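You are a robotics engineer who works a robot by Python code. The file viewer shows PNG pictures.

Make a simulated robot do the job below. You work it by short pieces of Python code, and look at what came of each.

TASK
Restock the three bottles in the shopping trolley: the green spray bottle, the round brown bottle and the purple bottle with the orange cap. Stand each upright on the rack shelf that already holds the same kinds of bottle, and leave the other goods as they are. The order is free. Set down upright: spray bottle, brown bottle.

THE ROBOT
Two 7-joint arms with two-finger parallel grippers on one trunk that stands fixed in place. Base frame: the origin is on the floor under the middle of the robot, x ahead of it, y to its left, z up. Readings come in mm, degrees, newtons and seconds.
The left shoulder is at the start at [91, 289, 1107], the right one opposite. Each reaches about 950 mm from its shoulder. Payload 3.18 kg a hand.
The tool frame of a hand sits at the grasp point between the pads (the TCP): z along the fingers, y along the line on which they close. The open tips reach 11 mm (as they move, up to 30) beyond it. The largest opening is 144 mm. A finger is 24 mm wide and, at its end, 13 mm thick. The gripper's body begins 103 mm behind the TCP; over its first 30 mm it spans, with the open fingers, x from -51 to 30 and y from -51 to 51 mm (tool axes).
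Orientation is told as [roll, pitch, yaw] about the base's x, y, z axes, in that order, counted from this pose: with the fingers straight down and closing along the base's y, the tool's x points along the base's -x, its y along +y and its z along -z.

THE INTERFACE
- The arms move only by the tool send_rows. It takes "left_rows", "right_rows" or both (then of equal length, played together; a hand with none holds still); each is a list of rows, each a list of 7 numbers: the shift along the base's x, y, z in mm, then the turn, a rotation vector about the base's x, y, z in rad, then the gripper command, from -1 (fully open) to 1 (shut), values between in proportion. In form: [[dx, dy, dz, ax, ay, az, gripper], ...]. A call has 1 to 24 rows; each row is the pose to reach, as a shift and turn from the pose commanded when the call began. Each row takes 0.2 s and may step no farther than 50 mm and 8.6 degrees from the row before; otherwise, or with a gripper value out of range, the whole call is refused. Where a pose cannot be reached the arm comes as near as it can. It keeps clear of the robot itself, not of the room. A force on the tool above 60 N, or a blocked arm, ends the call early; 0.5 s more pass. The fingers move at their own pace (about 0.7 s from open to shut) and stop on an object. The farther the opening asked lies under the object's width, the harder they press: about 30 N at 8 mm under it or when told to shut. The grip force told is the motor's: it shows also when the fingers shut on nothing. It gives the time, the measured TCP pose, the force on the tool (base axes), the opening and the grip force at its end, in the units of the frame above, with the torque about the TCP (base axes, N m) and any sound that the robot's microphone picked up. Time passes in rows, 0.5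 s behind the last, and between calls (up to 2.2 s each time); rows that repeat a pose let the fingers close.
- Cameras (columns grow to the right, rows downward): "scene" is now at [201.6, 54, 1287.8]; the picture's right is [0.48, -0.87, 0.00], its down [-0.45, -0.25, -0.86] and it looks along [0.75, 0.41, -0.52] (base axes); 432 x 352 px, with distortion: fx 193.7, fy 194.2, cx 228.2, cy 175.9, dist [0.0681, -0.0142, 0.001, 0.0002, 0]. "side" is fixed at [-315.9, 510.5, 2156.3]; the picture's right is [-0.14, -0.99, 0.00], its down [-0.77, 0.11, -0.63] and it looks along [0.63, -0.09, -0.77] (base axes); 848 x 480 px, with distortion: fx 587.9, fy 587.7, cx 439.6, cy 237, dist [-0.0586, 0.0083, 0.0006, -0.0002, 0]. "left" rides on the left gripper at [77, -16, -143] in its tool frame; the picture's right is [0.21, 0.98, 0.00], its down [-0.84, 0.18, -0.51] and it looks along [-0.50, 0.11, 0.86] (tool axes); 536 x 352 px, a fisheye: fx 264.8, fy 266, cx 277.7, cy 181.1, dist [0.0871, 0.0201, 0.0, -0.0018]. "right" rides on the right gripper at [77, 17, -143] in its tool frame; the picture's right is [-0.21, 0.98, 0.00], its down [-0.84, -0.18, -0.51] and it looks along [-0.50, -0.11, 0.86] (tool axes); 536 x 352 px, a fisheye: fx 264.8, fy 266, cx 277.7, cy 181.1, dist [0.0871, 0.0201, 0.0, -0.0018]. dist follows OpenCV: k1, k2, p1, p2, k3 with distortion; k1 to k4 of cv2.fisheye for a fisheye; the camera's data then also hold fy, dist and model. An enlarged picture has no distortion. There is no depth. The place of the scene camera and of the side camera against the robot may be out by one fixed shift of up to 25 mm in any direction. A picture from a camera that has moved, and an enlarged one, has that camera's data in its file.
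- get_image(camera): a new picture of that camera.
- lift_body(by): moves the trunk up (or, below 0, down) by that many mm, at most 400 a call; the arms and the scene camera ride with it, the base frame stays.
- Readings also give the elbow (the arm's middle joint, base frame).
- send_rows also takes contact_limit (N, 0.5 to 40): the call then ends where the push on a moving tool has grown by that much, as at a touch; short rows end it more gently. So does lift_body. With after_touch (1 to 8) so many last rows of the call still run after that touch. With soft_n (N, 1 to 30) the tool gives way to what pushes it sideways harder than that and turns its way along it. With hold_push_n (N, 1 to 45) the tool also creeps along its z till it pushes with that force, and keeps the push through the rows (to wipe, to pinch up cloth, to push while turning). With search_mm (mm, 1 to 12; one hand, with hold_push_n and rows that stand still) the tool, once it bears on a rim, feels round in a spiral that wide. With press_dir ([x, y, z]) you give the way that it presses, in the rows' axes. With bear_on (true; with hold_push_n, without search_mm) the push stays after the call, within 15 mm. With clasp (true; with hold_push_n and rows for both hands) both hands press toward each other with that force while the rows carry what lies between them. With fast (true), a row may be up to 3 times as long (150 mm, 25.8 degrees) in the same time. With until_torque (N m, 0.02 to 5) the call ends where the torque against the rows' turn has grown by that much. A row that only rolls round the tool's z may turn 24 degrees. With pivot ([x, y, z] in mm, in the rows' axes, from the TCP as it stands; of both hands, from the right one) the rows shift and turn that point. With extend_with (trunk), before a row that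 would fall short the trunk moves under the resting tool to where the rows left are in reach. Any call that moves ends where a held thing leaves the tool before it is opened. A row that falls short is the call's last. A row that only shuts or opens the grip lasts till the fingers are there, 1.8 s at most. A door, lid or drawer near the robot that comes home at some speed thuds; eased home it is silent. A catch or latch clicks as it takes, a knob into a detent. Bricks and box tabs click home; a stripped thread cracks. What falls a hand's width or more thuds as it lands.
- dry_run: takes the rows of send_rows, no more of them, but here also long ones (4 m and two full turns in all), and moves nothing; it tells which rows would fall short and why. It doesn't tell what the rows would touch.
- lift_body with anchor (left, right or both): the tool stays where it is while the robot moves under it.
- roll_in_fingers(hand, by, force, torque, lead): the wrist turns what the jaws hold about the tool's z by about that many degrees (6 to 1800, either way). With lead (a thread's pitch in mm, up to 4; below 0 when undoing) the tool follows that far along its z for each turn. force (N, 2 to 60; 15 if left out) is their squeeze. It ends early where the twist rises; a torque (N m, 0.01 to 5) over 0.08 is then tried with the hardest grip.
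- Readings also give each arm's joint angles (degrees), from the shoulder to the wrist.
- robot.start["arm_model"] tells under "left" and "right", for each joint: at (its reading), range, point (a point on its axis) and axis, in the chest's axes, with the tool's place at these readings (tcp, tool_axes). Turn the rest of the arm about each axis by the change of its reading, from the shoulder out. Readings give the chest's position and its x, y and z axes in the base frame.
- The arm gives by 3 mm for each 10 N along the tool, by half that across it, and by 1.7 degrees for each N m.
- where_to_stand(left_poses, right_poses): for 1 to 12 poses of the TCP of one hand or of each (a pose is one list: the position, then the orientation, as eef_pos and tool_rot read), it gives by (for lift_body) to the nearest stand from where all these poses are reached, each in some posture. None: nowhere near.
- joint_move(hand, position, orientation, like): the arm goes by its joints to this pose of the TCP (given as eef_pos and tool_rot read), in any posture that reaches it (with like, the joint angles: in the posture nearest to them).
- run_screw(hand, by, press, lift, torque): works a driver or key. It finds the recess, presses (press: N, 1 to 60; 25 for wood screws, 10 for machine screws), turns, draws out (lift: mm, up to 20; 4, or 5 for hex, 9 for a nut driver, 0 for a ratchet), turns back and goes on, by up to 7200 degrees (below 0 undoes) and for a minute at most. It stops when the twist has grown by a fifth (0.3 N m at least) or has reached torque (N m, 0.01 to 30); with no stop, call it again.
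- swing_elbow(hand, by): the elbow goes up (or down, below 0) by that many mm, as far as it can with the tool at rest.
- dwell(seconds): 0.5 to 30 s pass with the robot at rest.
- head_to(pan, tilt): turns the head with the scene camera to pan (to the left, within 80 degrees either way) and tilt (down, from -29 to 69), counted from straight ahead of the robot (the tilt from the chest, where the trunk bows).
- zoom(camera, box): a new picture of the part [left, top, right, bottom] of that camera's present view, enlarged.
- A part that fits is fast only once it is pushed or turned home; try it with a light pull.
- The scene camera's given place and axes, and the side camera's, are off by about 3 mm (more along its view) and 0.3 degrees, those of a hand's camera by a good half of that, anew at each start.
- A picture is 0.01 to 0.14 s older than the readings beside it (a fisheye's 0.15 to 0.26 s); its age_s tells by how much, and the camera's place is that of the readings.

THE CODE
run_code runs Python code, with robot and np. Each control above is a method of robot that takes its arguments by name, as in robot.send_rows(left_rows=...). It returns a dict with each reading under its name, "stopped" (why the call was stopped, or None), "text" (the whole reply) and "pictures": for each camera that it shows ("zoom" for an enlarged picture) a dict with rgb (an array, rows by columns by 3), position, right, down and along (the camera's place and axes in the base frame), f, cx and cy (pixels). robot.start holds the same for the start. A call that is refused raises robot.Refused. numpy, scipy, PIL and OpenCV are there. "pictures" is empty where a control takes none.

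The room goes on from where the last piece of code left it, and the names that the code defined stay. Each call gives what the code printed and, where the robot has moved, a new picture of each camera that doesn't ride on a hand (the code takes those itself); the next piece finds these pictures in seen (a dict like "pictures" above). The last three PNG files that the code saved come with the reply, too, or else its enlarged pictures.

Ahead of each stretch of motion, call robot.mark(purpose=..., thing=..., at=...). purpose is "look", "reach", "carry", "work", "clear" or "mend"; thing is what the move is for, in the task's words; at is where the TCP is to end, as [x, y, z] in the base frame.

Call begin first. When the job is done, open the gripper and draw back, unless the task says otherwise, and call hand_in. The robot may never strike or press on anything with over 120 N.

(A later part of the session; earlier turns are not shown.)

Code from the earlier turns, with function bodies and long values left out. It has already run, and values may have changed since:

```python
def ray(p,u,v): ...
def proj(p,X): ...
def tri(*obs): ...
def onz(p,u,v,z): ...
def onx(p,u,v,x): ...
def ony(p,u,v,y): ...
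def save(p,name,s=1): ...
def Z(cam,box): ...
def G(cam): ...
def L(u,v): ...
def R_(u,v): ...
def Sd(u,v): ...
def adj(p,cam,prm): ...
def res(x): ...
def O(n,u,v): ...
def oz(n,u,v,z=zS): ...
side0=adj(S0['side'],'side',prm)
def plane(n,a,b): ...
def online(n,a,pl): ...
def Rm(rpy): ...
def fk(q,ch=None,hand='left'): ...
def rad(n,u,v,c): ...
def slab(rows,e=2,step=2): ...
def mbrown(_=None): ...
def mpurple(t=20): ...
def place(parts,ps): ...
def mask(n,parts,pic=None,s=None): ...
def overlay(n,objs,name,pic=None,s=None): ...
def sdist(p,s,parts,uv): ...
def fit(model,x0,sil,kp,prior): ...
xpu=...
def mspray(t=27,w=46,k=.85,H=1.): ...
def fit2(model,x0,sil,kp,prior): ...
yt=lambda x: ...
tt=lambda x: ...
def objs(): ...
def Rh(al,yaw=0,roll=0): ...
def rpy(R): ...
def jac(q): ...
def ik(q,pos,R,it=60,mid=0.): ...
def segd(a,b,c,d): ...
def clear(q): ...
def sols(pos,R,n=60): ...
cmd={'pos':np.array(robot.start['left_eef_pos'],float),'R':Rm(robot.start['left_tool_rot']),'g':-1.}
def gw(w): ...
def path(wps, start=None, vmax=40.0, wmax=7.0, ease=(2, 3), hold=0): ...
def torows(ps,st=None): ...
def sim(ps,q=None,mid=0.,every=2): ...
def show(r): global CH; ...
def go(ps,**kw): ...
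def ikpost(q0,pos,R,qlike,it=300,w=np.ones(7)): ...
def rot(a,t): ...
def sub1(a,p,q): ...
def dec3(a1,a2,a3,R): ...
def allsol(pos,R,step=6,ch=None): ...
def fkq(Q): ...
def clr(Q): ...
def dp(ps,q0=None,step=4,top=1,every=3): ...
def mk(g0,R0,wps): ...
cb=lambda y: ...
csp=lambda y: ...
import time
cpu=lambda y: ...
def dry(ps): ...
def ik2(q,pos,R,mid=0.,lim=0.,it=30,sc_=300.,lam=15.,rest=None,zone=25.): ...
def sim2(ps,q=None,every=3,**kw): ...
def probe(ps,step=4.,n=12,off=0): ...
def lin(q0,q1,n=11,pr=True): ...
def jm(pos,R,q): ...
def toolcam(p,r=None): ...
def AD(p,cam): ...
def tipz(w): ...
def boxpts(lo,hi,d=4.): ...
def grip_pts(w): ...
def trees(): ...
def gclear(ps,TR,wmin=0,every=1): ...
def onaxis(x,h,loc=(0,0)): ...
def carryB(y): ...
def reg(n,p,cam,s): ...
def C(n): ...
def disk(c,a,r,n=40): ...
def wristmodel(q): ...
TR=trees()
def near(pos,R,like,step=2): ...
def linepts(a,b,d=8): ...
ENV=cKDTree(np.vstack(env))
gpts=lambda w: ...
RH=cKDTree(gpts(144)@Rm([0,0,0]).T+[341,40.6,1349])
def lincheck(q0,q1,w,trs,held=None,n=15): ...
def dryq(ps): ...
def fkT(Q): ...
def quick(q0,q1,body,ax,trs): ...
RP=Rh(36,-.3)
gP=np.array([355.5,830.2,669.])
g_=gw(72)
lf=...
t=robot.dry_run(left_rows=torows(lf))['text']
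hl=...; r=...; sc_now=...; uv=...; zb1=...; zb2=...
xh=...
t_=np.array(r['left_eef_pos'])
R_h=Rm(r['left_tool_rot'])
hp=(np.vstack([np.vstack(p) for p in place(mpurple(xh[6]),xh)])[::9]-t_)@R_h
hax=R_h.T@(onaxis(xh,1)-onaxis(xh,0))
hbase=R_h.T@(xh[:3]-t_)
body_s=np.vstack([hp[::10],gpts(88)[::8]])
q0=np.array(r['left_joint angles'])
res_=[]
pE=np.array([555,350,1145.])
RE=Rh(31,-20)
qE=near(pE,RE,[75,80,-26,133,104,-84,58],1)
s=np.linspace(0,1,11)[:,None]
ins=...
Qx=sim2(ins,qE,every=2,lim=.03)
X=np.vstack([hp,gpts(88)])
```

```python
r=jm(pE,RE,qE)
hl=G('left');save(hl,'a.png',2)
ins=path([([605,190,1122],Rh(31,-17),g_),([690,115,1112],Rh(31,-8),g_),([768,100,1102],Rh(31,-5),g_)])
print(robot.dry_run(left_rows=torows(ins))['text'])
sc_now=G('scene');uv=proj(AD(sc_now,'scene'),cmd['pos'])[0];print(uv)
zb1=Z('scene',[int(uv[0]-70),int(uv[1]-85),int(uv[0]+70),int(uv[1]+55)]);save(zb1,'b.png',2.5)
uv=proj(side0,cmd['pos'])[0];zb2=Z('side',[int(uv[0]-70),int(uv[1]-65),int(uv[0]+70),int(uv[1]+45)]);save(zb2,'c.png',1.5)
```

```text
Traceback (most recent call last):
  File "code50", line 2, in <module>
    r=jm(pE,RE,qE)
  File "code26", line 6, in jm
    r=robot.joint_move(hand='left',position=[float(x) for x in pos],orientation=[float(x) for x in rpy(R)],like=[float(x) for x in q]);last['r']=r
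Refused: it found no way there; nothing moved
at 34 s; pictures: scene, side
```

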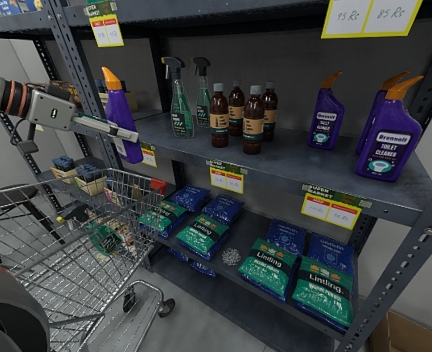

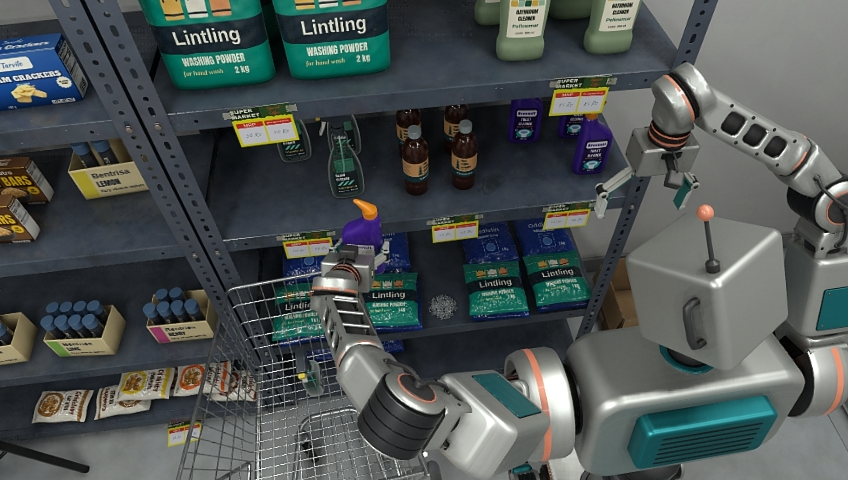

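```python
res_=[]
for x in (480,510,540,570):
  for y in (330,400,450,500):
    for z in (1125,1160,1200):
      for ye in (-10,-25,-40):
        for q in allsol(np.array([x,y,z],float),Rh(31,ye),10):
            if q[5]<-15 and 50<q[1]<100 and 20<q[0]<125 and q[3]<128:
                c,tilt,dev,sink,ln=quick(q0,q,body_s,hax,[ENV,RH])
                if c[0]>60 and sink<30: res_.append((ln+np.linalg.norm(np.array([x,y,z])-[620,150,1120])+5*tilt-2.5*min(c[0],100),[x,y,z],ye,q.round().tolist(),int(c[0]),int(c[1]),int(tilt),int(dev),int(sink),fk(q)[2][3].round().tolist()))
res_.sort(key=lambda a:a[0])
for a in res_[:24]: print(int(a[0]),*a[1:])
print(robot.where_to_stand(left_poses=[[float(x) for x in pE]+[float(x) for x in rpy(RE)]])['text'])
```

```text
398 [540, 400, 1160] -25 [57.0, 100.0, -16.0, 126.0, 119.0, -60.0, 29.0] 92 120 17 96 0 [74.0, 649.0, 1165.0]
420 [570, 450, 1160] -10 [45.0, 99.0, -4.0, 125.0, 105.0, -65.0, 48.0] 79 120 16 83 0 [87.0, 649.0, 1169.0]
441 [570, 400, 1160] -25 [31.0, 98.0, 8.0, 122.0, 117.0, -59.0, 28.0] 69 120 15 94 0 [101.0, 648.0, 1171.0]
448 [570, 450, 1125] -10 [60.0, 98.0, -24.0, 128.0, 99.0, -62.0, 48.0] 62 120 16 79 0 [81.0, 651.0, 1153.0]
449 [570, 450, 1160] -10 [75.0, 91.0, -30.0, 125.0, 105.0, -77.0, 51.0] 84 120 19 97 0 [114.0, 653.0, 1125.0]
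462 [510, 400, 1200] -25 [79.0, 94.0, -25.0, 126.0, 126.0, -77.0, 37.0] 97 120 21 111 0 [89.0, 653.0, 1138.0]
462 [570, 500, 1160] -10 [66.0, 99.0, -27.0, 119.0, 110.0, -65.0, 37.0] 89 120 18 101 0 [70.0, 650.0, 1155.0]
464 [570, 400, 1160] -25 [57.0, 81.0, -7.0, 122.0, 115.0, -81.0, 38.0] 74 120 18 107 0 [156.0, 648.0, 1086.0]
466 [570, 450, 1160] -25 [54.0, 98.0, -16.0, 117.0, 124.0, -61.0, 18.0] 81 120 18 108 0 [84.0, 650.0, 1158.0]
466 [570, 450, 1160] -10 [46.0, 82.0, 4.0, 125.0, 106.0, -88.0, 54.0] 71 120 18 92 0 [145.0, 649.0, 1084.0]
472 [540, 400, 1160] -25 [33.0, 82.0, 19.0, 126.0, 117.0, -83.0, 39.0] 70 120 17 109 0 [133.0, 651.0, 1081.0]
479 [570, 400, 1160] -25 [55.0, 73.0, 0.0, 122.0, 115.0, -93.0, 42.0] 71 120 19 111 0 [188.0, 636.0, 1049.0]
480 [540, 400, 1160] -25 [44.0, 74.0, 13.0, 126.0, 118.0, -94.0, 44.0] 71 120 18 113 0 [168.0, 640.0, 1044.0]
485 [540, 400, 1160] -40 [53.0, 98.0, -15.0, 117.0, 140.0, -63.0, 1.0] 75 120 17 111 0 [85.0, 650.0, 1158.0]
485 [570, 450, 1160] -10 [50.0, 73.0, 6.0, 125.0, 107.0, -100.0, 56.0] 69 120 19 97 0 [178.0, 638.0, 1047.0]
492 [540, 330, 1160] -40 [68.0, 80.0, -19.0, 124.0, 125.0, -77.0, 28.0] 66 120 19 106 0 [167.0, 646.0, 1092.0]
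495 [540, 400, 1160] -25 [50.0, 66.0, 13.0, 126.0, 120.0, -107.0, 50.0] 70 120 19 118 0 [205.0, 623.0, 1012.0]
497 [570, 400, 1160] -25 [56.0, 64.0, 5.0, 122.0, 116.0, -105.0, 47.0] 68 120 20 115 0 [222.0, 618.0, 1016.0]
501 [540, 450, 1200] -10 [53.0, 93.0, -1.0, 125.0, 113.0, -82.0, 52.0] 71 120 19 102 0 [101.0, 652.0, 1142.0]
502 [540, 330, 1160] -40 [60.0, 72.0, -6.0, 124.0, 124.0, -89.0, 34.0] 63 120 18 115 0 [199.0, 634.0, 1054.0]
503 [570, 450, 1160] -10 [53.0, 65.0, 8.0, 125.0, 109.0, -112.0, 60.0] 67 120 20 102 0 [214.0, 620.0, 1015.0]
505 [510, 330, 1200] -40 [83.0, 83.0, -27.0, 124.0, 132.0, -82.0, 32.0] 86 120 21 111 0 [158.0, 648.0, 1114.0]
509 [540, 400, 1160] -25 [54.0, 57.0, 14.0, 126.0, 123.0, -120.0, 56.0] 69 120 20 122 0 [243.0, 598.0, 986.0]
511 [570, 400, 1160] -25 [58.0, 56.0, 8.0, 122.0, 118.0, -117.0, 52.0] 66 120 20 120 0 [257.0, 593.0, 990.0]
by: 0.0
at 34 s; pictures: scene, side
```

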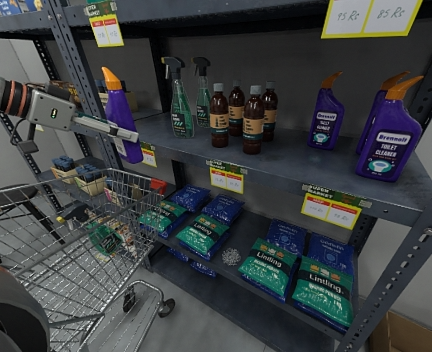

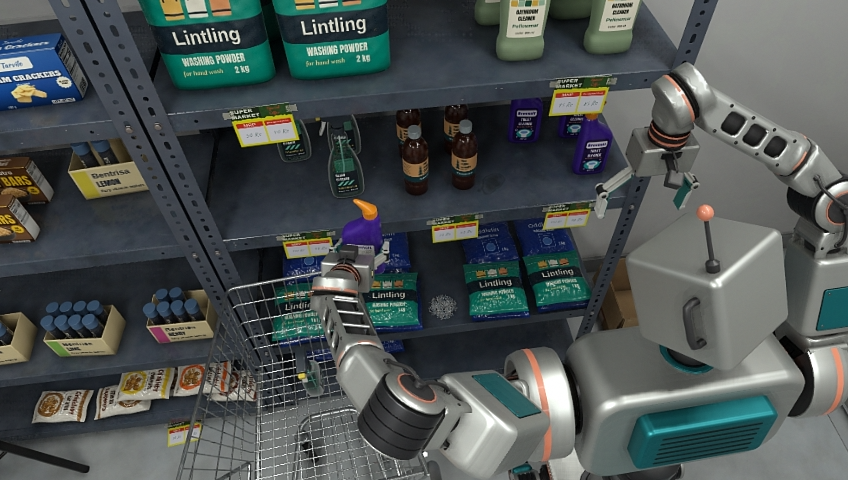

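```python
pE=np.array([570,400,1160.]);RE=Rh(31,-25)
qE=near(pE,RE,[64,81,-14,122,115,-81,38],1);print(qE.round(),lincheck(q0,qE,88,{'env':ENV,'rh':RH},(hp,hax)))
ins=path([([612,220,1126],Rh(31,-24),g_),([695,120,1112],Rh(31,-10),g_),([768,100,1100],Rh(31,-5),g_)],dict(pos=pE,R=RE,g=g_))
Qx=sim2(ins,qE,every=3,lim=.03)
try: r=jm(pE,RE,qE)
except robot.Refused as e: print('refused',e)
```

```text
[ 60.  84. -12. 122. 115. -78.  37.] ({'env': 71, 'rh': 298}, 'tilt', 18, 'dev', 106, 'sink', 0)
0 [570, 388, 1157] [62, 81, -14, 124, 113, -80, 40] 0.0 el [159, 647, 1090] 148
3 [587, 290, 1138] [76, 64, -28, 130, 101, -94, 61] 0.0 el [260, 609, 1057] 142
6 [630, 186, 1122] [85, 45, -43, 127, 88, -105, 79] 0.0 el [361, 529, 1052] 159
9 [713, 112, 1109] [91, 26, -56, 110, 74, -114, 93] 0.0 el [428, 423, 1064] 230
12 [768, 100, 1100] [92, 20, -57, 98, 66, -108, 88] 0.0 el [440, 390, 1064] 210
refused it found no way there; nothing moved
at 34 s; pictures: scene, side
```

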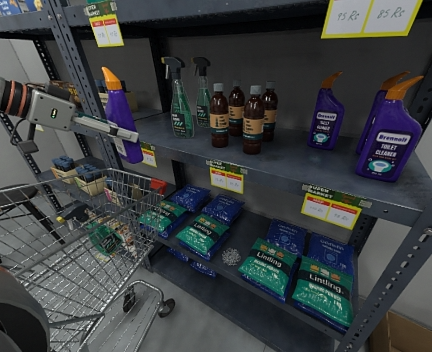

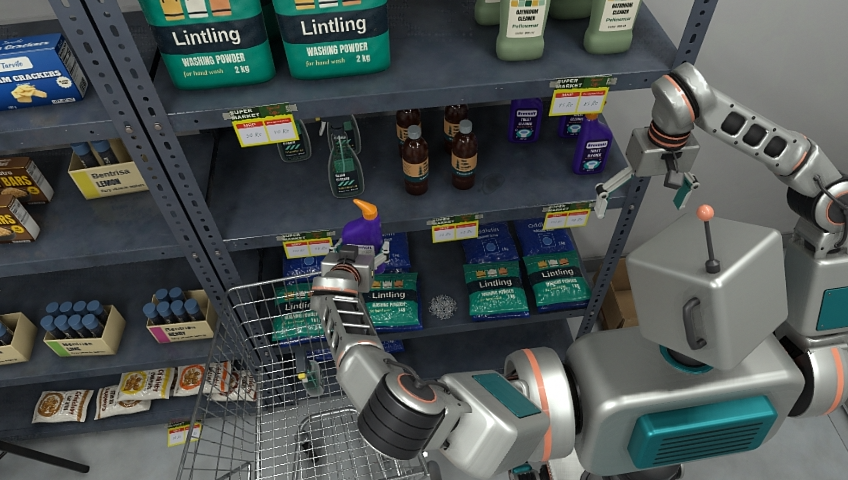

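```python
res_=[];t0=time.time()
for x in (500,540,580):
  for y in (380,430,480,530):
    for z in (1070,1110,1150):
      for ye in (5,-8,-20):
        for q in allsol(np.array([x,y,z],float),Rh(31,ye),6):
            if q[5]<-12 and 70<q[1]<140 and 30<q[0]<125 and q[3]<134:
                s=np.linspace(0,1,7)[:,None];t,T=fkT(q0+(q-q0)*s);tl_=np.degrees(np.arccos((T@hax)[:,2].min()))
                if tl_<11:
                    c,tilt,dev,sink,ln=quick(q0,q,body_s,hax,[ENV])
                    res_.append((tilt,[x,y,z],ye,q,int(c[0]),int(dev),int(sink)))
res_.sort(key=lambda a:a[0]);print(len(res_),time.time()-t0)
n=0
for a in res_:
    if a[4]<55: continue
    st=dict(pos=np.array(a[1],float),R=Rh(31,a[2]),g=g_)
    ins=path([([612,220,1122],Rh(31,-22),g_),([695,120,1112],Rh(31,-10),g_),([768,100,1100],Rh(31,-5),g_)],st)
    Qx=sim2(ins,a[3],every=0,lim=.03);err=np.linalg.norm(fk(Qx[-1])[0]-ins[-1][0])
    if err<2 or n<8: print(round(a[0],1),a[1],a[2],a[3].round().tolist(),a[4:],'->',Qx[-1].round().tolist(),round(err),int(clr(Qx)[0].min()),int(Qx[:,3].max()))
    n+=1
    if n>120:break
```

```text
32 11.790472269058228
2.4 [540, 530, 1070] 5 [31.0, 137.0, -32.0, 133.0, 42.0, -17.0, 98.0] (86, 14, 0) -> [-59.0, 147.0, 84.0, 102.0, 73.0, -78.0, 98.0] 32 202 135
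4.6 [540, 530, 1070] 5 [35.0, 133.0, -32.0, 133.0, 55.0, -21.0, 85.0] (79, 24, 0) -> [-59.0, 147.0, 84.0, 102.0, 73.0, -78.0, 98.0] 32 202 135
6.4 [540, 530, 1110] 5 [34.0, 140.0, -29.0, 131.0, 72.0, -16.0, 71.0] (86, 30, 0) -> [-60.0, 147.0, 85.0, 102.0, 73.0, -79.0, 98.0] 34 201 134
6.6 [540, 530, 1070] 5 [39.0, 129.0, -33.0, 133.0, 64.0, -27.0, 77.0] (74, 31, 0) -> [-59.0, 147.0, 84.0, 102.0, 73.0, -78.0, 98.0] 32 202 135
8.0 [540, 480, 1070] -8 [39.0, 128.0, -32.0, 133.0, 79.0, -16.0, 50.0] (73, 36, 0) -> [-60.0, 147.0, 86.0, 102.0, 73.0, -80.0, 98.0] 37 197 135
8.1 [540, 530, 1110] 5 [38.0, 135.0, -29.0, 131.0, 78.0, -22.0, 66.0] (85, 37, 0) -> [-60.0, 147.0, 85.0, 102.0, 73.0, -79.0, 98.0] 34 201 134
8.4 [540, 530, 1070] 5 [44.0, 124.0, -34.0, 133.0, 69.0, -32.0, 71.0] (71, 37, 0) -> [-59.0, 147.0, 84.0, 102.0, 73.0, -78.0, 98.0] 32 199 135
9.5 [540, 480, 1070] -8 [44.0, 124.0, -33.0, 133.0, 83.0, -22.0, 47.0] (70, 40, 0) -> [-60.0, 147.0, 86.0, 102.0, 73.0, -80.0, 98.0] 37 197 135
at 34 s; pictures: none, as the robot has not moved
```

```python
def tilt_of(qa,qb):
    t,T=fkT(qa+(qb-qa)*np.linspace(0,1,7)[:,None]);return np.degrees(np.arccos(min(1,(T@hax)[:,2].min())))
def upright(yaw,al=31):
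    R=Rh(al,yaw);a=R@hax;c=np.cross(a,[0,0,1]);return rot(c/np.linalg.norm(c),np.arcsin(np.linalg.norm(c)))@R
Ms=[];Es=[]
for pos in ([545,520,1110],[560,500,1110],[560,470,1110],[570,500,1130],[560,530,1095],[580,480,1110]):
    for ye in (5,0,-7,-14):
        for q in allsol(np.array(pos,float),upright(ye),4):
            if q[5]<0 and 95<q[1]<146 and 20<q[0]<125 and q[3]<131:
                tl_=tilt_of(q0,q)
                if tl_<9.5: Ms.append((tl_,pos,ye,q))
for pos in ([590,400,1125],[590,350,1125],[580,430,1125]):
    for ye in (-12,-20,-28):
        for q in allsol(np.array(pos,float),upright(ye),5):
            if q[5]<-15 and 65<q[1]<100 and 50<q[0]<125 and q[3]<131: Es.append((pos,ye,q))
print(len(Ms),len(Es));out=[]
for a in Ms:
    for b in Es: out.append((max(a[0],tilt_of(a[3],b[2])),a,b))
out.sort(key=lambda a:a[0])
for mx,a,b in out[:10]:
    print(round(mx,1),round(a[0],1),a[1],a[2],a[3].round().tolist(),'|',b[0],b[1],b[2].round().tolist(),int(quick(q0,a[3],body_s,hax,[ENV])[0][0]),int(quick(a[3],b[2],body_s,hax,[ENV])[0][0]))
```

```text
59 28
2.8 2.8 [580, 480, 1110] 5 [21.0, 143.0, -16.0, 131.0, 55.0, -20.0, 99.0] | [580, 430, 1125] -28 [54.0, 96.0, -20.0, 119.0, 119.0, -56.0, 15.0] 54 54
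2.8 2.5 [560, 530, 1095] 5 [27.0, 141.0, -27.0, 129.0, 50.0, -14.0, 93.0] | [580, 430, 1125] -28 [54.0, 96.0, -20.0, 119.0, 119.0, -56.0, 15.0] 69 50
2.9 2.8 [580, 480, 1110] 5 [21.0, 143.0, -16.0, 131.0, 55.0, -20.0, 99.0] | [580, 430, 1125] -20 [50.0, 97.0, -16.0, 124.0, 107.0, -57.0, 32.0] 54 54
3.3 2.5 [560, 530, 1095] 5 [27.0, 141.0, -27.0, 129.0, 50.0, -14.0, 93.0] | [580, 430, 1125] -20 [50.0, 97.0, -16.0, 124.0, 107.0, -57.0, 32.0] 69 50
3.5 2.9 [580, 480, 1110] 0 [23.0, 142.0, -19.0, 129.0, 55.0, -13.0, 90.0] | [580, 430, 1125] -28 [54.0, 96.0, -20.0, 119.0, 119.0, -56.0, 15.0] 53 53
3.5 2.8 [580, 480, 1110] 5 [21.0, 143.0, -16.0, 131.0, 55.0, -20.0, 99.0] | [590, 400, 1125] -28 [52.0, 83.0, -10.0, 121.0, 112.0, -71.0, 28.0] 54 47
3.6 3.3 [545, 520, 1110] 0 [29.0, 145.0, -30.0, 130.0, 59.0, -4.0, 77.0] | [580, 430, 1125] -20 [50.0, 97.0, -16.0, 124.0, 107.0, -57.0, 32.0] 86 55
3.6 3.6 [560, 530, 1095] 0 [28.0, 140.0, -29.0, 127.0, 58.0, -7.0, 76.0] | [590, 400, 1125] -20 [50.0, 71.0, -1.0, 125.0, 104.0, -91.0, 46.0] 69 30
3.6 3.6 [560, 530, 1095] 0 [28.0, 140.0, -29.0, 127.0, 58.0, -7.0, 76.0] | [590, 400, 1125] -20 [51.0, 75.0, -4.0, 125.0, 103.0, -85.0, 45.0] 69 32
3.6 3.6 [560, 530, 1095] 0 [28.0, 140.0, -29.0, 127.0, 58.0, -7.0, 76.0] | [590, 400, 1125] -28 [52.0, 83.0, -10.0, 121.0, 112.0, -71.0, 28.0] 69 34
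at 34 s; pictures: none, as the robot has not moved
```

```python
pM=np.array([555,525,1105.]);RM=upright(4);qM=near(pM,RM,[28,141,-27,129,55,-14,88],1)
print(qM.round(),lincheck(q0,qM,88,{'env':ENV},(hp,hax)))
for pE,ye,lk in (([580,420,1130],-22,[55,92,-20,123,110,-62,30]),([580,420,1130],-22,[55,82,-12,123,110,-75,35])):
    pE=np.array(pE,float);RE=upright(ye);qE=near(pE,RE,lk,1);print(qE.round(),lincheck(qM,qE,88,{'env':ENV},(hp,hax)))
    ins=path([([612,220,1122],upright(-23),g_),([695,120,1112],upright(-11),g_),([768,100,1100],upright(-5),g_)],dict(pos=pE,R=RE,g=g_))
    Qx=sim2(ins,qE,every=4,lim=.03)
try: r=jm(pM,RM,qM)
except robot.Refused as e: print('refused',e)
```

```text
[ 28. 143. -27. 130.  55. -12.  87.] ({'env': 74}, 'tilt', 3, 'dev', 18, 'sink', 0)
[ 53.  93. -16. 123. 109. -62.  32.] ({'env': 54}, 'tilt', 3, 'dev', 24, 'sink', 0)
0 [580, 407, 1130] [54, 89, -14, 125, 107, -67, 36] 0.1 el [125, 652, 1114] 158
4 [600, 264, 1125] [78, 58, -32, 131, 96, -99, 67] 0.0 el [291, 589, 1048] 140
8 [677, 131, 1114] [90, 31, -52, 118, 79, -115, 90] 0.0 el [413, 455, 1060] 205
12 [768, 100, 1100] [91, 20, -57, 98, 65, -109, 87] 0.0 el [440, 386, 1062] 211
[ 53.  93. -16. 123. 109. -62.  32.] ({'env': 54}, 'tilt', 3, 'dev', 24, 'sink', 0)
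0 [580, 407, 1130] [54, 89, -14, 125, 107, -67, 36] 0.1 el [125, 652, 1114] 158
4 [600, 264, 1125] [78, 58, -32, 131, 96, -99, 67] 0.0 el [291, 589, 1048] 140
8 [677, 131, 1114] [90, 31, -52, 118, 79, -115, 90] 0.0 el [413, 455, 1060] 205
12 [768, 100, 1100] [91, 20, -57, 98, 65, -109, 87] 0.0 el [440, 386, 1062] 211
refused it found no way there; nothing moved
at 34 s; pictures: scene, side
```

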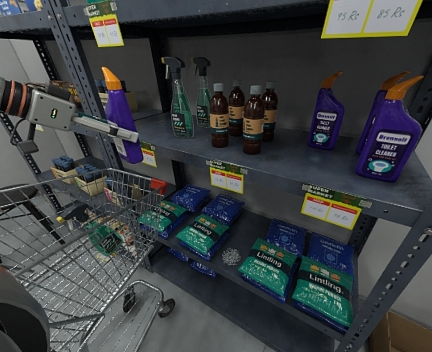

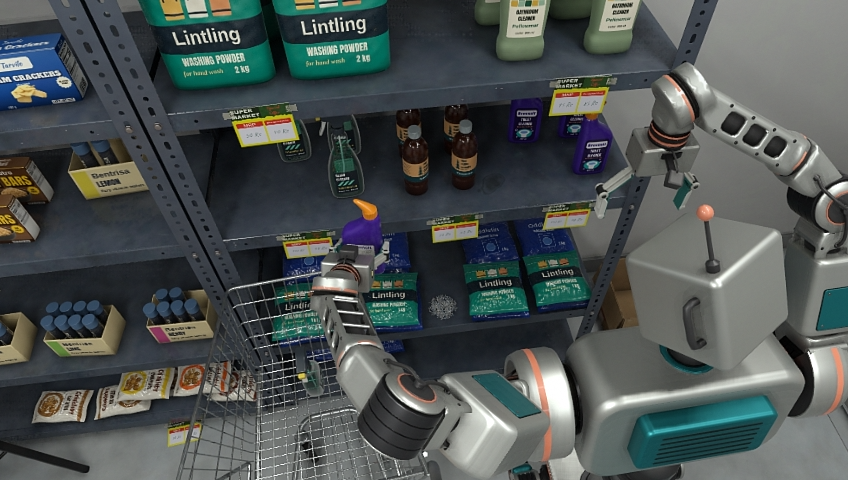

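```python
t0=time.time();found=[]
rs=np.random.RandomState(1)
for k in range(70):
    x1=rs.uniform(520,585);y1=rs.uniform(440,530);z1=rs.uniform(1030,1110);w1=rs.uniform(-20,15)
    x2=rs.uniform(575,612);z2=rs.uniform(1090,1125);w2=rs.uniform(-35,-5)
    ps=path([([x1,y1,z1],upright(w1),g_),([x2,300,z2],upright(w2),g_),([625,170,1118],upright(-22),g_),([700,112,1112],upright(-12),g_),([768,100,1100],upright(-6),g_)])
    o=dryq(ps);found.append((o,[x1,y1,z1,w1,x2,z2,w2],len(ps)))
    print(np.round([x1,y1,z1,w1,x2,z2,w2]).astype(int).tolist(),len(ps),o)
    if time.time()-t0>150:break
```

```text
], 'joint 2 at its end (1 is at th', '25.0 mm and 2.0 degrees')
[528, 442, 1084, -13, 585, 1107, -33] 18 ([740.0, 102.0, 1106.0], 'joint 2 at its end (1 is at th', '26.0 mm and 2.0 degrees')
[557, 453, 1077, 4, 579, 1104, -14] 18 ([739.0, 103.0, 1106.0], 'joint 2 at its end (1 is at th', '25.0 mm and 2.0 degrees')
[547, 444, 1073, 3, 594, 1123, -17] 18 ([739.0, 103.0, 1106.0], 'joint 2 at its end (1 is at th', '25.0 mm and 2.0 degrees')
[579, 452, 1041, 8, 590, 1096, -7] 19 ([740.0, 102.0, 1106.0], 'joint 2 at its end (1 is at th', '25.0 mm and 2.0 degrees')
[543, 508, 1088, 11, 598, 1116, -25] 20 ([739.0, 103.0, 1106.0], 'joint 2 at its end (1 is at th', '23.0 mm and 2.0 degrees')
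[538, 521, 1064, 14, 600, 1112, -32] 22 ([740.0, 102.0, 1106.0], 'joint 2 at its end (1 is at th', '25.0 mm and 2.0 degrees')
[582, 480, 1076, -6, 584, 1122, -18] 19 ([740.0, 102.0, 1106.0], 'joint 2 at its end (1 is at th', '26.0 mm and 2.0 degrees')
[520, 496, 1056, -2, 608, 1103, -8] 19 ([740.0, 102.0, 1106.0], 'joint 2 at its end (1 is at th', '27.0 mm and 2.0 degrees')
[561, 441, 1104, 4, 612, 1096, -31] 20 ([740.0, 102.0, 1106.0], 'joint 2 at its end (1 is at th', '23.0 mm and 2.0 degrees')
[581, 503, 1035, 6, 603, 1122, -14] 20 ([740.0, 102.0, 1106.0], 'joint 2 at its end (1 is at th', '24.0 mm and 2.0 degrees')
[528, 442, 1032, -19, 584, 1120, -19] 19 ([739.0, 102.0, 1106.0], 'joint 2 at its end (1 is at th', '25.0 mm and 2.0 degrees')
[556, 516, 1040, -10, 597, 1124, -18] 19 ([739.0, 103.0, 1106.0], 'joint 2 at its end (1 is at th', '24.0 mm and 2.0 degrees')
[521, 512, 1049, 8, 589, 1120, -13] 20 ([740.0, 102.0, 1106.0], 'joint 2 at its end (1 is at th', '23.0 mm and 2.0 degrees')
[556, 452, 1035, -16, 577, 1094, -28] 19 ([740.0, 102.0, 1106.0], 'joint 2 at its end (1 is at th', '26.0 mm and 2.0 degrees')
[566, 490, 1031, -17, 611, 1110, -29] 19 ([739.0, 103.0, 1106.0], 'joint 2 at its end (1 is at th', '24.0 mm and 2.0 degrees')
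[536, 507, 1046, 0, 611, 1120, -28] 19 ([740.0, 102.0, 1106.0], 'joint 2 at its end (1 is at th', '24.0 mm and 2.0 degrees')
[552, 496, 1096, -15, 576, 1092, -20] 18 ([740.0, 102.0, 1106.0], 'joint 2 at its end (1 is at th', '24.0 mm and 2.0 degrees')
[559, 491, 1055, 15, 596, 1103, -18] 21 ([740.0, 102.0, 1106.0], 'joint 2 at its end (1 is at th', '24.0 mm and 2.0 degrees')
[568, 500, 1051, -18, 589, 1112, -29] 19 ([740.0, 102.0, 1106.0], 'joint 2 at its end (1 is at th', '25.0 mm and 2.0 degrees')
[569, 446, 1051, 8, 582, 1112, -19] 19 ([739.0, 103.0, 1106.0], 'joint 2 at its end (1 is at th', '24.0 mm and 2.0 degrees')
[580, 464, 1035, 6, 604, 1122, -7] 19 ([739.0, 103.0, 1106.0], 'joint 2 at its end (1 is at th', '23.0 mm and 2.0 degrees')
[521, 461, 1079, 13, 610, 1109, -8] 20 ([525.0, 448.0, 1080.0], 'joint 4 at its end (1 is at th', '29.0 mm and 1.0 degrees')
[562, 475, 1069, 1, 595, 1122, -7] 18 ([739.0, 103.0, 1106.0], 'joint 2 at its end (1 is at th', '24.0 mm and 2.0 degrees')
[546, 527, 1044, -16, 580, 1108, -34] 19 ([739.0, 102.0, 1106.0], 'joint 2 at its end (1 is at th', '25.0 mm and 2.0 degrees')
[582, 514, 1031, -14, 587, 1095, -11] 20 ([740.0, 102.0, 1106.0], 'joint 2 at its end (1 is at th', '24.0 mm and 2.0 degrees')
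[542, 525, 1077, 11, 606, 1122, -21] 20 ([739.0, 103.0, 1106.0], 'joint 2 at its end (1 is at th', '22.0 mm and 2.0 degrees')
[556, 512, 1053, -3, 597, 1091, -17] 19 ([740.0, 102.0, 1106.0], 'joint 2 at its end (1 is at th', '26.0 mm and 2.0 degrees')
[548, 513, 1055, 11, 596, 1096, -11] 20 ([740.0, 102.0, 1106.0], 'joint 2 at its end (1 is at th', '23.0 mm and 2.0 degrees')
[560, 445, 1064, 4, 609, 1090, -6] 18 ([739.0, 103.0, 1106.0], 'joint 2 at its end (1 is at th', '25.0 mm and 2.0 degrees')
[544, 528, 1078, 9, 596, 1112, -26] 20 ([739.0, 103.0, 1106.0], 'joint 2 at its end (1 is at th', '22.0 mm and 2.0 degrees')
[558, 508, 1099, 6, 601, 1120, -25] 19 ([739.0, 103.0, 1106.0], 'joint 2 at its end (1 is at th', '24.0 mm and 2.0 degrees')
[564, 481, 1061, -6, 590, 1101, -16] 18 ([739.0, 103.0, 1106.0], 'joint 2 at its end (1 is at th', '24.0 mm and 2.0 degrees')
[548, 528, 1084, -13, 591, 1102, -11] 18 ([739.0, 102.0, 1106.0], 'joint 2 at its end (1 is at th', '25.0 mm and 2.0 degrees')
[577, 521, 1083, -11, 584, 1120, -19] 19 ([740.0, 102.0, 1106.0], 'joint 2 at its end (1 is at th', '26.0 mm and 2.0 degrees')
[572, 492, 1089, -2, 604, 1110, -21] 18 ([739.0, 102.0, 1106.0], 'joint 2 at its end (1 is at th', '25.0 mm and 2.0 degrees')
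[542, 446, 1060, -17, 611, 1096, -11] 18 ([739.0, 103.0, 1106.0], 'joint 2 at its end (1 is at th', '24.0 mm and 2.0 degrees')
[577, 502, 1076, -14, 592, 1102, -28] 19 ([740.0, 102.0, 1106.0], 'joint 2 at its end (1 is at th', '27.0 mm and 2.0 degrees')
[559, 468, 1103, 12, 585, 1094, -29] 21 ([540.0, 511.0, 1107.0], 'joint 2 at its end (1 is at th', '27.0 mm and 7.0 degrees')
[552, 506, 1047, -11, 607, 1105, -16] 19 ([740.0, 102.0, 1106.0], 'joint 2 at its end (1 is at th', '26.0 mm and 2.0 degrees')
[535, 449, 1071, -3, 581, 1112, -19] 18 ([740.0, 102.0, 1106.0], 'joint 2 at its end (1 is at th', '25.0 mm and 2.0 degrees')
[563, 453, 1090, -12, 594, 1117, -34] 18 ([740.0, 102.0, 1106.0], 'joint 2 at its end (1 is at th', '25.0 mm and 2.0 degrees')
[541, 519, 1098, -1, 607, 1123, -10] 18 ([739.0, 103.0, 1106.0], 'joint 2 at its end (1 is at th', '24.0 mm and 2.0 degrees')
[576, 449, 1082, 5, 598, 1118, -34] 20 ([739.0, 103.0, 1106.0], 'joint 2 at its end (1 is at th', '23.0 mm and 2.0 degrees')
[570, 506, 1051, -11, 598, 1102, -11] 19 ([740.0, 102.0, 1106.0], 'joint 2 at its end (1 is at th', '26.0 mm and 2.0 degrees')
[549, 510, 1109, -9, 580, 1122, -19] 18 ([740.0, 102.0, 1106.0], 'joint 2 at its end (1 is at th', '26.0 mm and 2.0 degrees')
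[583, 497, 1110, -1, 594, 1095, -24] 18 ([739.0, 103.0, 1106.0], 'joint 2 at its end (1 is at th', '23.0 mm and 2.0 degrees')
[522, 454, 1090, -19, 589, 1120, -14] 18 ([740.0, 102.0, 1106.0], 'joint 2 at its end (1 is at th', '26.0 mm and 2.0 degrees')
[565, 457, 1065, 0, 612, 1097, -28] 19 ([740.0, 102.0, 1106.0], 'joint 2 at its end (1 is at th', '25.0 mm and 2.0 degrees')
[537, 508, 1067, -18, 594, 1097, -11] 18 ([739.0, 103.0, 1106.0], 'joint 2 at its end (1 is at th', '25.0 mm and 2.0 degrees')
[539, 442, 1077, 10, 589, 1116, -20] 20 ([740.0, 102.0, 1106.0], 'joint 2 at its end (1 is at th', '24.0 mm and 2.0 degrees')
[555, 526, 1094, -19, 601, 1106, -7] 18 ([739.0, 102.0, 1106.0], 'joint 2 at its end (1 is at th', '25.0 mm and 2.0 degrees')
[534, 464, 1037, -5, 579, 1112, -11] 19 ([740.0, 102.0, 1106.0], 'joint 2 at its end (1 is at th', '26.0 mm and 2.0 degrees')
[565, 509, 1057, 10, 591, 1119, -16] 20 ([740.0, 102.0, 1106.0], 'joint 2 at its end (1 is at th', '23.0 mm and 2.0 degrees')
[529, 447, 1031, -18, 592, 1094, -34] 19 ([740.0, 102.0, 1106.0], 'joint 2 at its end (1 is at th', '26.0 mm and 2.0 degrees')
[569, 476, 1090, -4, 592, 1107, -21] 18 ([740.0, 102.0, 1106.0], 'joint 2 at its end (1 is at th', '25.0 mm and 2.0 degrees')
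[572, 476, 1102, -19, 604, 1094, -16] 18 ([740.0, 102.0, 1106.0], 'joint 2 at its end (1 is at th', '24.0 mm and 2.0 degrees')
[521, 488, 1030, 13, 608, 1118, -8] 20 ([518.0, 498.0, 1031.0], 'joint 4 at its end (1 is at th', '5.0 mm and 1.0 degrees')
[529, 454, 1045, 2, 609, 1125, -14] 19 ([740.0, 102.0, 1106.0], 'joint 2 at its end (1 is at th', '25.0 mm and 2.0 degrees')
[568, 522, 1062, -11, 581, 1094, -11] 19 ([740.0, 102.0, 1106.0], 'joint 2 at its end (1 is at th', '26.0 mm and 2.0 degrees')
[530, 464, 1096, -9, 611, 1099, -19] 18 ([740.0, 102.0, 1106.0], 'joint 2 at its end (1 is at th', '26.0 mm and 2.0 degrees')
[540, 522, 1059, -5, 594, 1123, -34] 19 ([740.0, 102.0, 1106.0], 'joint 2 at its end (1 is at th', '26.0 mm and 2.0 degrees')
[567, 520, 1032, -2, 587, 1120, -18] 20 ([740.0, 102.0, 1106.0], 'joint 2 at its end (1 is at th', '24.0 mm and 2.0 degrees')
[565, 481, 1080, -10, 575, 1110, -26] 18 ([739.0, 103.0, 1106.0], 'joint 2 at its end (1 is at th', '25.0 mm and 2.0 degrees')
at 34 s; pictures: scene, side
```

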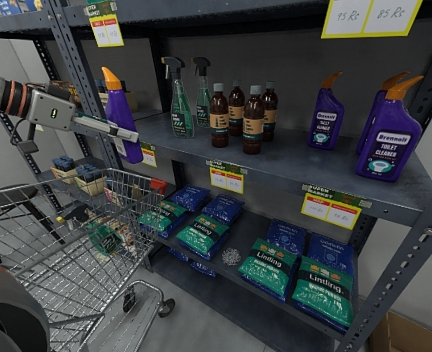

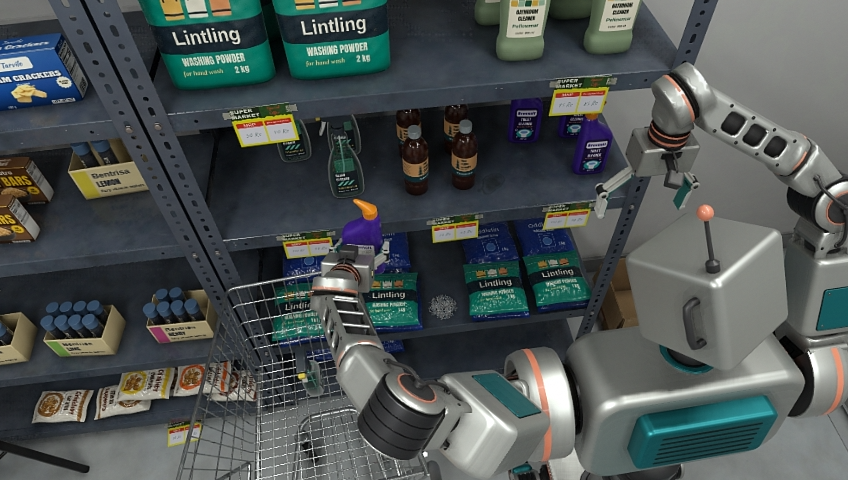

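```python
def routeP(x,y,w):
    d=np.array([np.cos(np.radians(w)),np.sin(np.radians(w)),0]);pe=np.array([x,y,1101.])
    return path([([562,475,1100],upright(-10),g_),([598,300,1116],upright(-20),g_),(pe-d*125+[0,0,14],upright(w-2),g_),(pe-d*40+[0,0,8],upright(w),g_),(pe,upright(w),g_)])
for y in (110,125,140):
    for w in (-12,-16,-20,-24):
        ps=routeP(765,y,w);ex=[(ps[-1][0]+[0,0,-12],ps[-1][1],g_),(ps[-1][0]+[0,-6,-12],ps[-1][1],g_)]
        print(y,w,len(ps),dryq(ps+ex))
```

```text
110 -12 18 ([756.0, 112.0, 1103.0], 'joint 2 at its end (1 is at th', '10.0 mm and 0.0 degrees')
110 -16 18 ([765.0, 104.0, 1089.0], 'joint 1, 2 at its end (1 is at', '4.0 mm and 0.0 degrees')
110 -20 17 OK
110 -24 17 OK
125 -12 17 OK
125 -16 17 OK
125 -20 17 OK
125 -24 17 OK
140 -12 17 OK
140 -16 17 OK
140 -20 17 OK
140 -24 17 OK
at 34 s; pictures: scene, side
```

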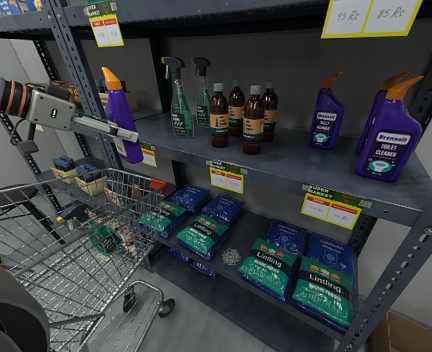

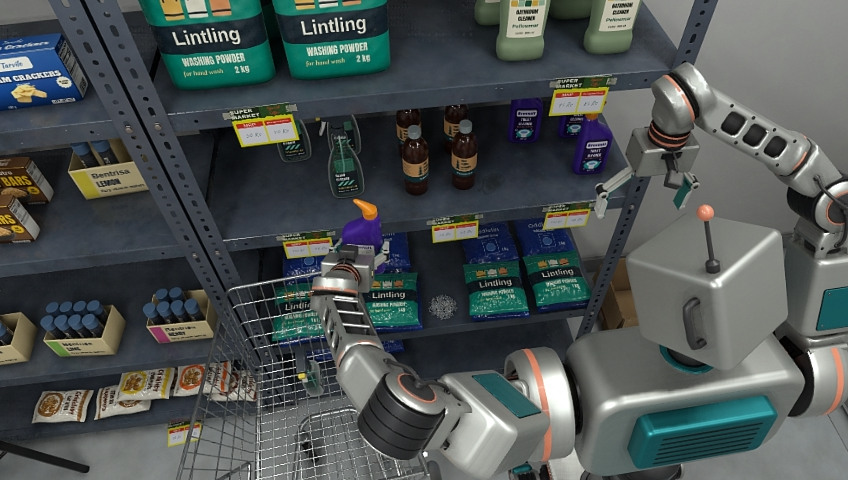

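```python
pe=np.array([765,128,1101.]);w=-14;dP=np.array([np.cos(np.radians(w)),np.sin(np.radians(w)),0])
c1=path([([562,475,1105],upright(-10),g_),([598,300,1116],upright(-19),g_),([618,178,1116],upright(-17),g_)])
ins=path([(pe-dP*45+[0,0,9],upright(w),g_),(pe,upright(w),g_)],dict(pos=c1[-1][0],R=c1[-1][1],g=g_),vmax=34)
X=np.vstack([hp,gpts(88)]);print([(int(RH.query(X@R.T+p)[0].min()),int(ENV.query(X@R.T+p)[0].min())) for p,R,g in c1+ins])
o=dryq(c1+ins);print(len(c1),len(ins),o)
if o=='OK':
    robot.mark(purpose='carry',thing='purple bottle with the orange cap',at=[765,128,1096])
    r=go(c1)
    hl=G('left');save(hl,'a.png',2)
    sc_now=G('scene');uv=proj(AD(sc_now,'scene'),cmd['pos'])[0];print(uv)
    zb1=Z('scene',[int(uv[0]-80),int(uv[1]-95),int(uv[0]+80),int(uv[1]+55)]);save(zb1,'b.png',2.5)
    uv=proj(side0,cmd['pos'])[0];zb2=Z('side',[int(uv[0]-70),int(uv[1]-65),int(uv[0]+70),int(uv[1]+45)]);save(zb2,'c.png',1.5)
```

```text
[(426, 122), (403, 105), (370, 83), (337, 67), (307, 57), (279, 49), (251, 44), (220, 39), (185, 34), (147, 30), (119, 27), (100, 25), (91, 25), (91, 22), (93, 21), (105, 20), (125, 32), (148, 53), (166, 71), (179, 72), (186, 70)]
13 8 OK
{'stopped': None, 'time': 37.6, 'left_eef_pos': [616.7, 177.6, 1116.6], 'left_tool_rot': [2.5, -59.0, -19.4], 'left_wrist_force': [0.2, -0.6, -4.5], 'left_moment': [0.0, 0.08, -0.02], 'left_finger_gap': 88.5, 'left_gripper_force': 29.8, 'left_joint angles': [-8.4, 146.6, 33.9, 130.1, 66.4, -38.3, 106.5], 'left_elbow': [219.2, 470.2, 1393.9], 'chest position': [70.8, 1.6, 1111.3]}
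["left joints allow a turn about the tool's z of: [280.0, -70.0]"] {'up': ('handle', 244), 'fore': ('lipU', 275), 'hand': ('edge', 208)}
[272.42039964 141.97481181]
at 38 s; pictures: scene, side, a.png, b.png, c.png
```

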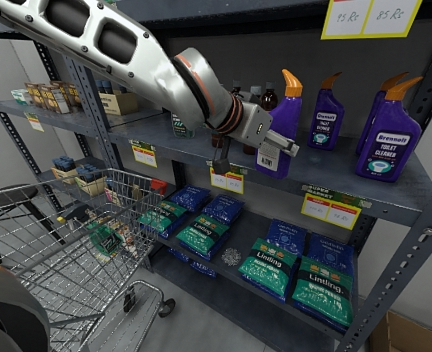

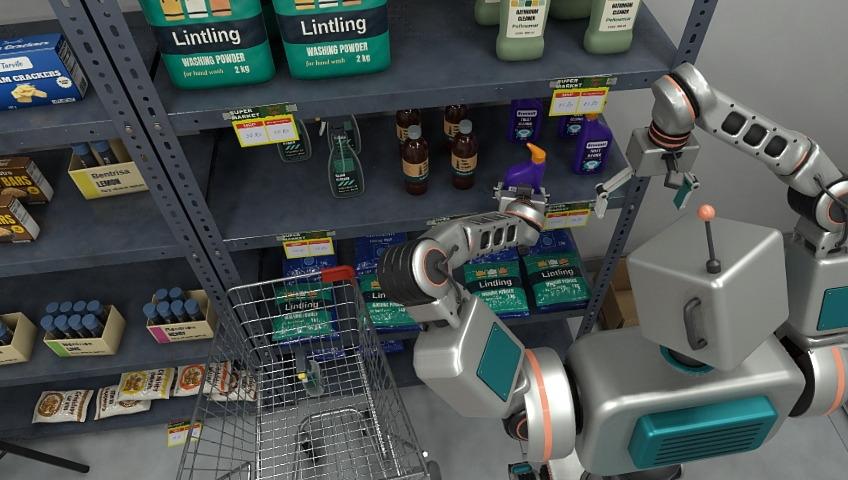

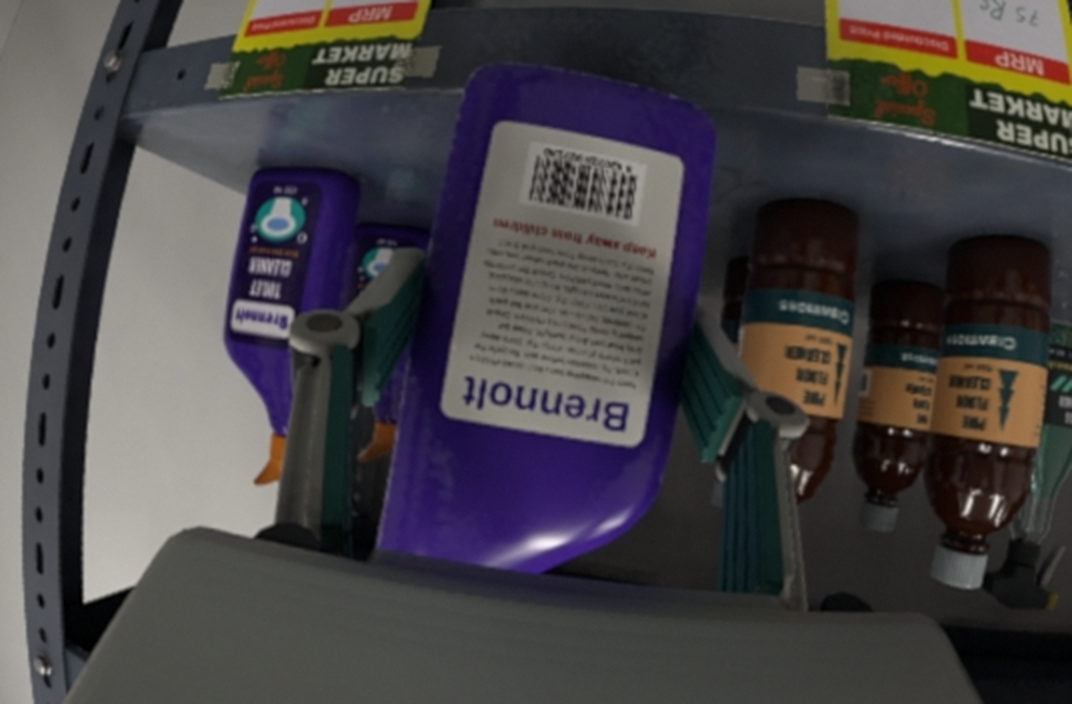

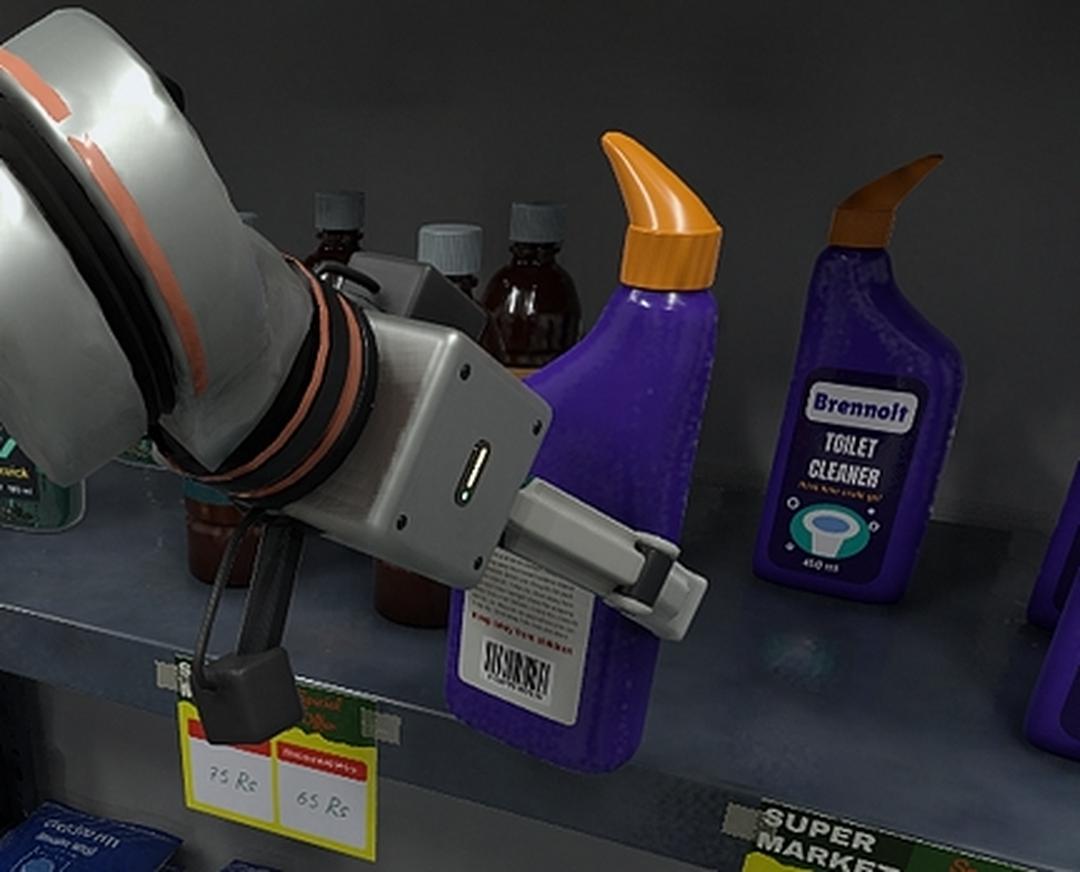

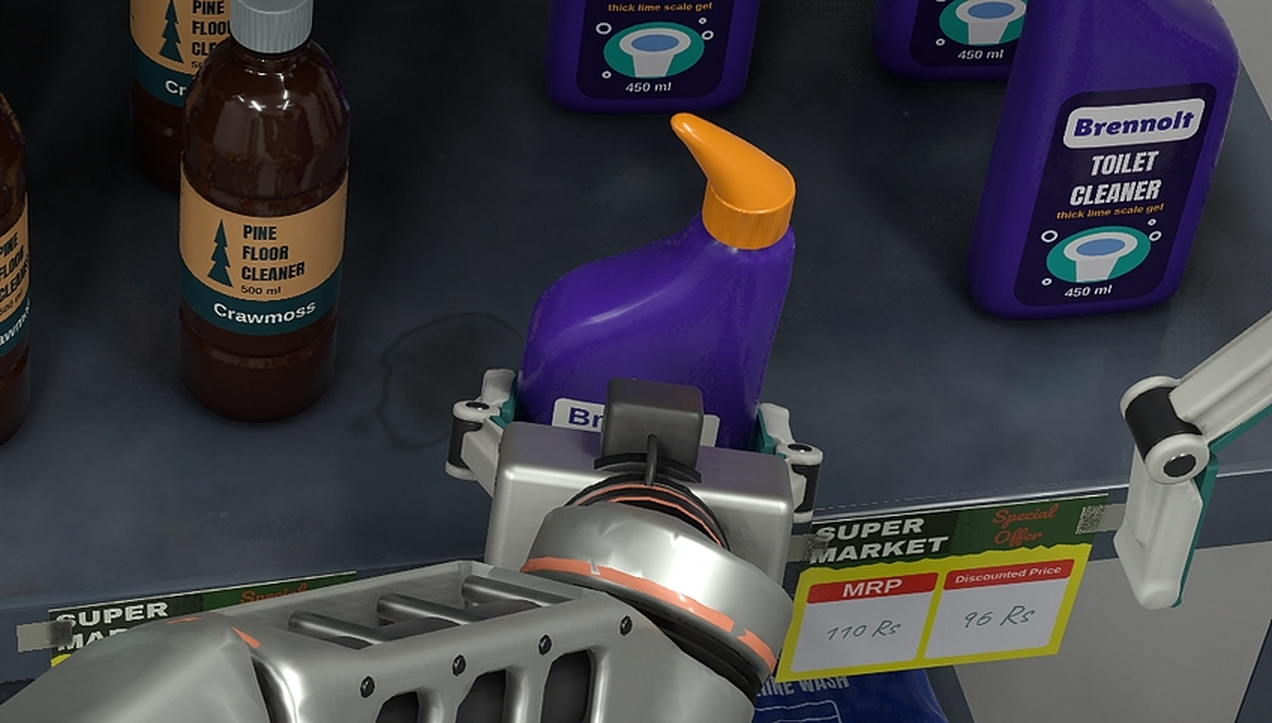

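```python
reg('b1',zb1,'scene',2.5);reg('b2',zb2,'side',1.5);reg('bh',hl,'left',2)
def mpurple(t=20,w=44.3):
    return [slab([(0,0,w-6,t-5,3.5),(6,0,w-.8,t,3.5),(100,0,w,t,3.5),(134,-1.5,w-1.5,t,3.5),(148,-7,w-6,t-.5,3.3),(161,-18.5,27,t-1,3),(175,-24.5,20.5,t-2,2.4),(184,-26.5,18,17,2),(191,-27,15,15,2)]),slab([(191,-27,15.3,15.3),(210,-27,15.3,15.3),(216,-22,12,12),(226,-11,7,7),(236,2,2.5,2.5)])]
t_=np.array(r['left_eef_pos']);R_h=Rm(r['left_tool_rot'])
xh=fit(lambda a:mpurple(a[0],a[1]),np.r_[t_+R_h@hbase,0,0,73.,21,44.3],
 {'b1':[(623,260),(719,255),(717,330),(690,490),(645,730),(590,772),(500,748),(445,690),(450,600),(560,357)],'b2':[(522,360),(555,285),(793,250),(760,400),(795,190)],'bh':[(455,125),(425,270),(390,470),(716,150),(698,300),(660,490),(590,78)]},
 [((2,0,235),'b2',679,120),((2,0,235),'b1',609,137)],np.array([50,50,50,10,10,20,3,1]))
print(xh.round(1).tolist(),t_)
hax2=R_h.T@(onaxis(xh,1)-onaxis(xh,0));print(hax.round(3),hax2.round(3),R_h.T@(xh[:3]-t_),hbase)
overlay('b1',[place(mpurple(*xh[6:]),xh)],'a.png');overlay('bh',[place(mpurple(*xh[6:]),xh)],'b.png')
```

```text
[ 6.2810e+02  1.7610e+02  1.0276e+03  2.0000e-01 -7.0000e-01  7.8800e+01
  2.1800e+01  4.4800e+01] [-2.  1. -0. -0. -0.  1. -5. -0. -1. -0. -0. -0. -2.  3.  1. -1.  0. -1.
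 -1.  0.  1.  6. -1.  0. -1. -2.  0.  0.  0.  0. -0.  1.  1.  1.]
[628.1, 176.1, 1027.6, 0.2, -0.7, 78.8, 21.8, 44.8] [ 616.7  177.6 1116.6]
[-0.857  0.025 -0.515] [-0.852  0.016 -0.523] [ 7.05174083e+01 -5.36261751e-02  5.55188946e+01] [72.03338111 -2.89598699 53.23184758]
at 38 s; pictures: a.png, b.png
```

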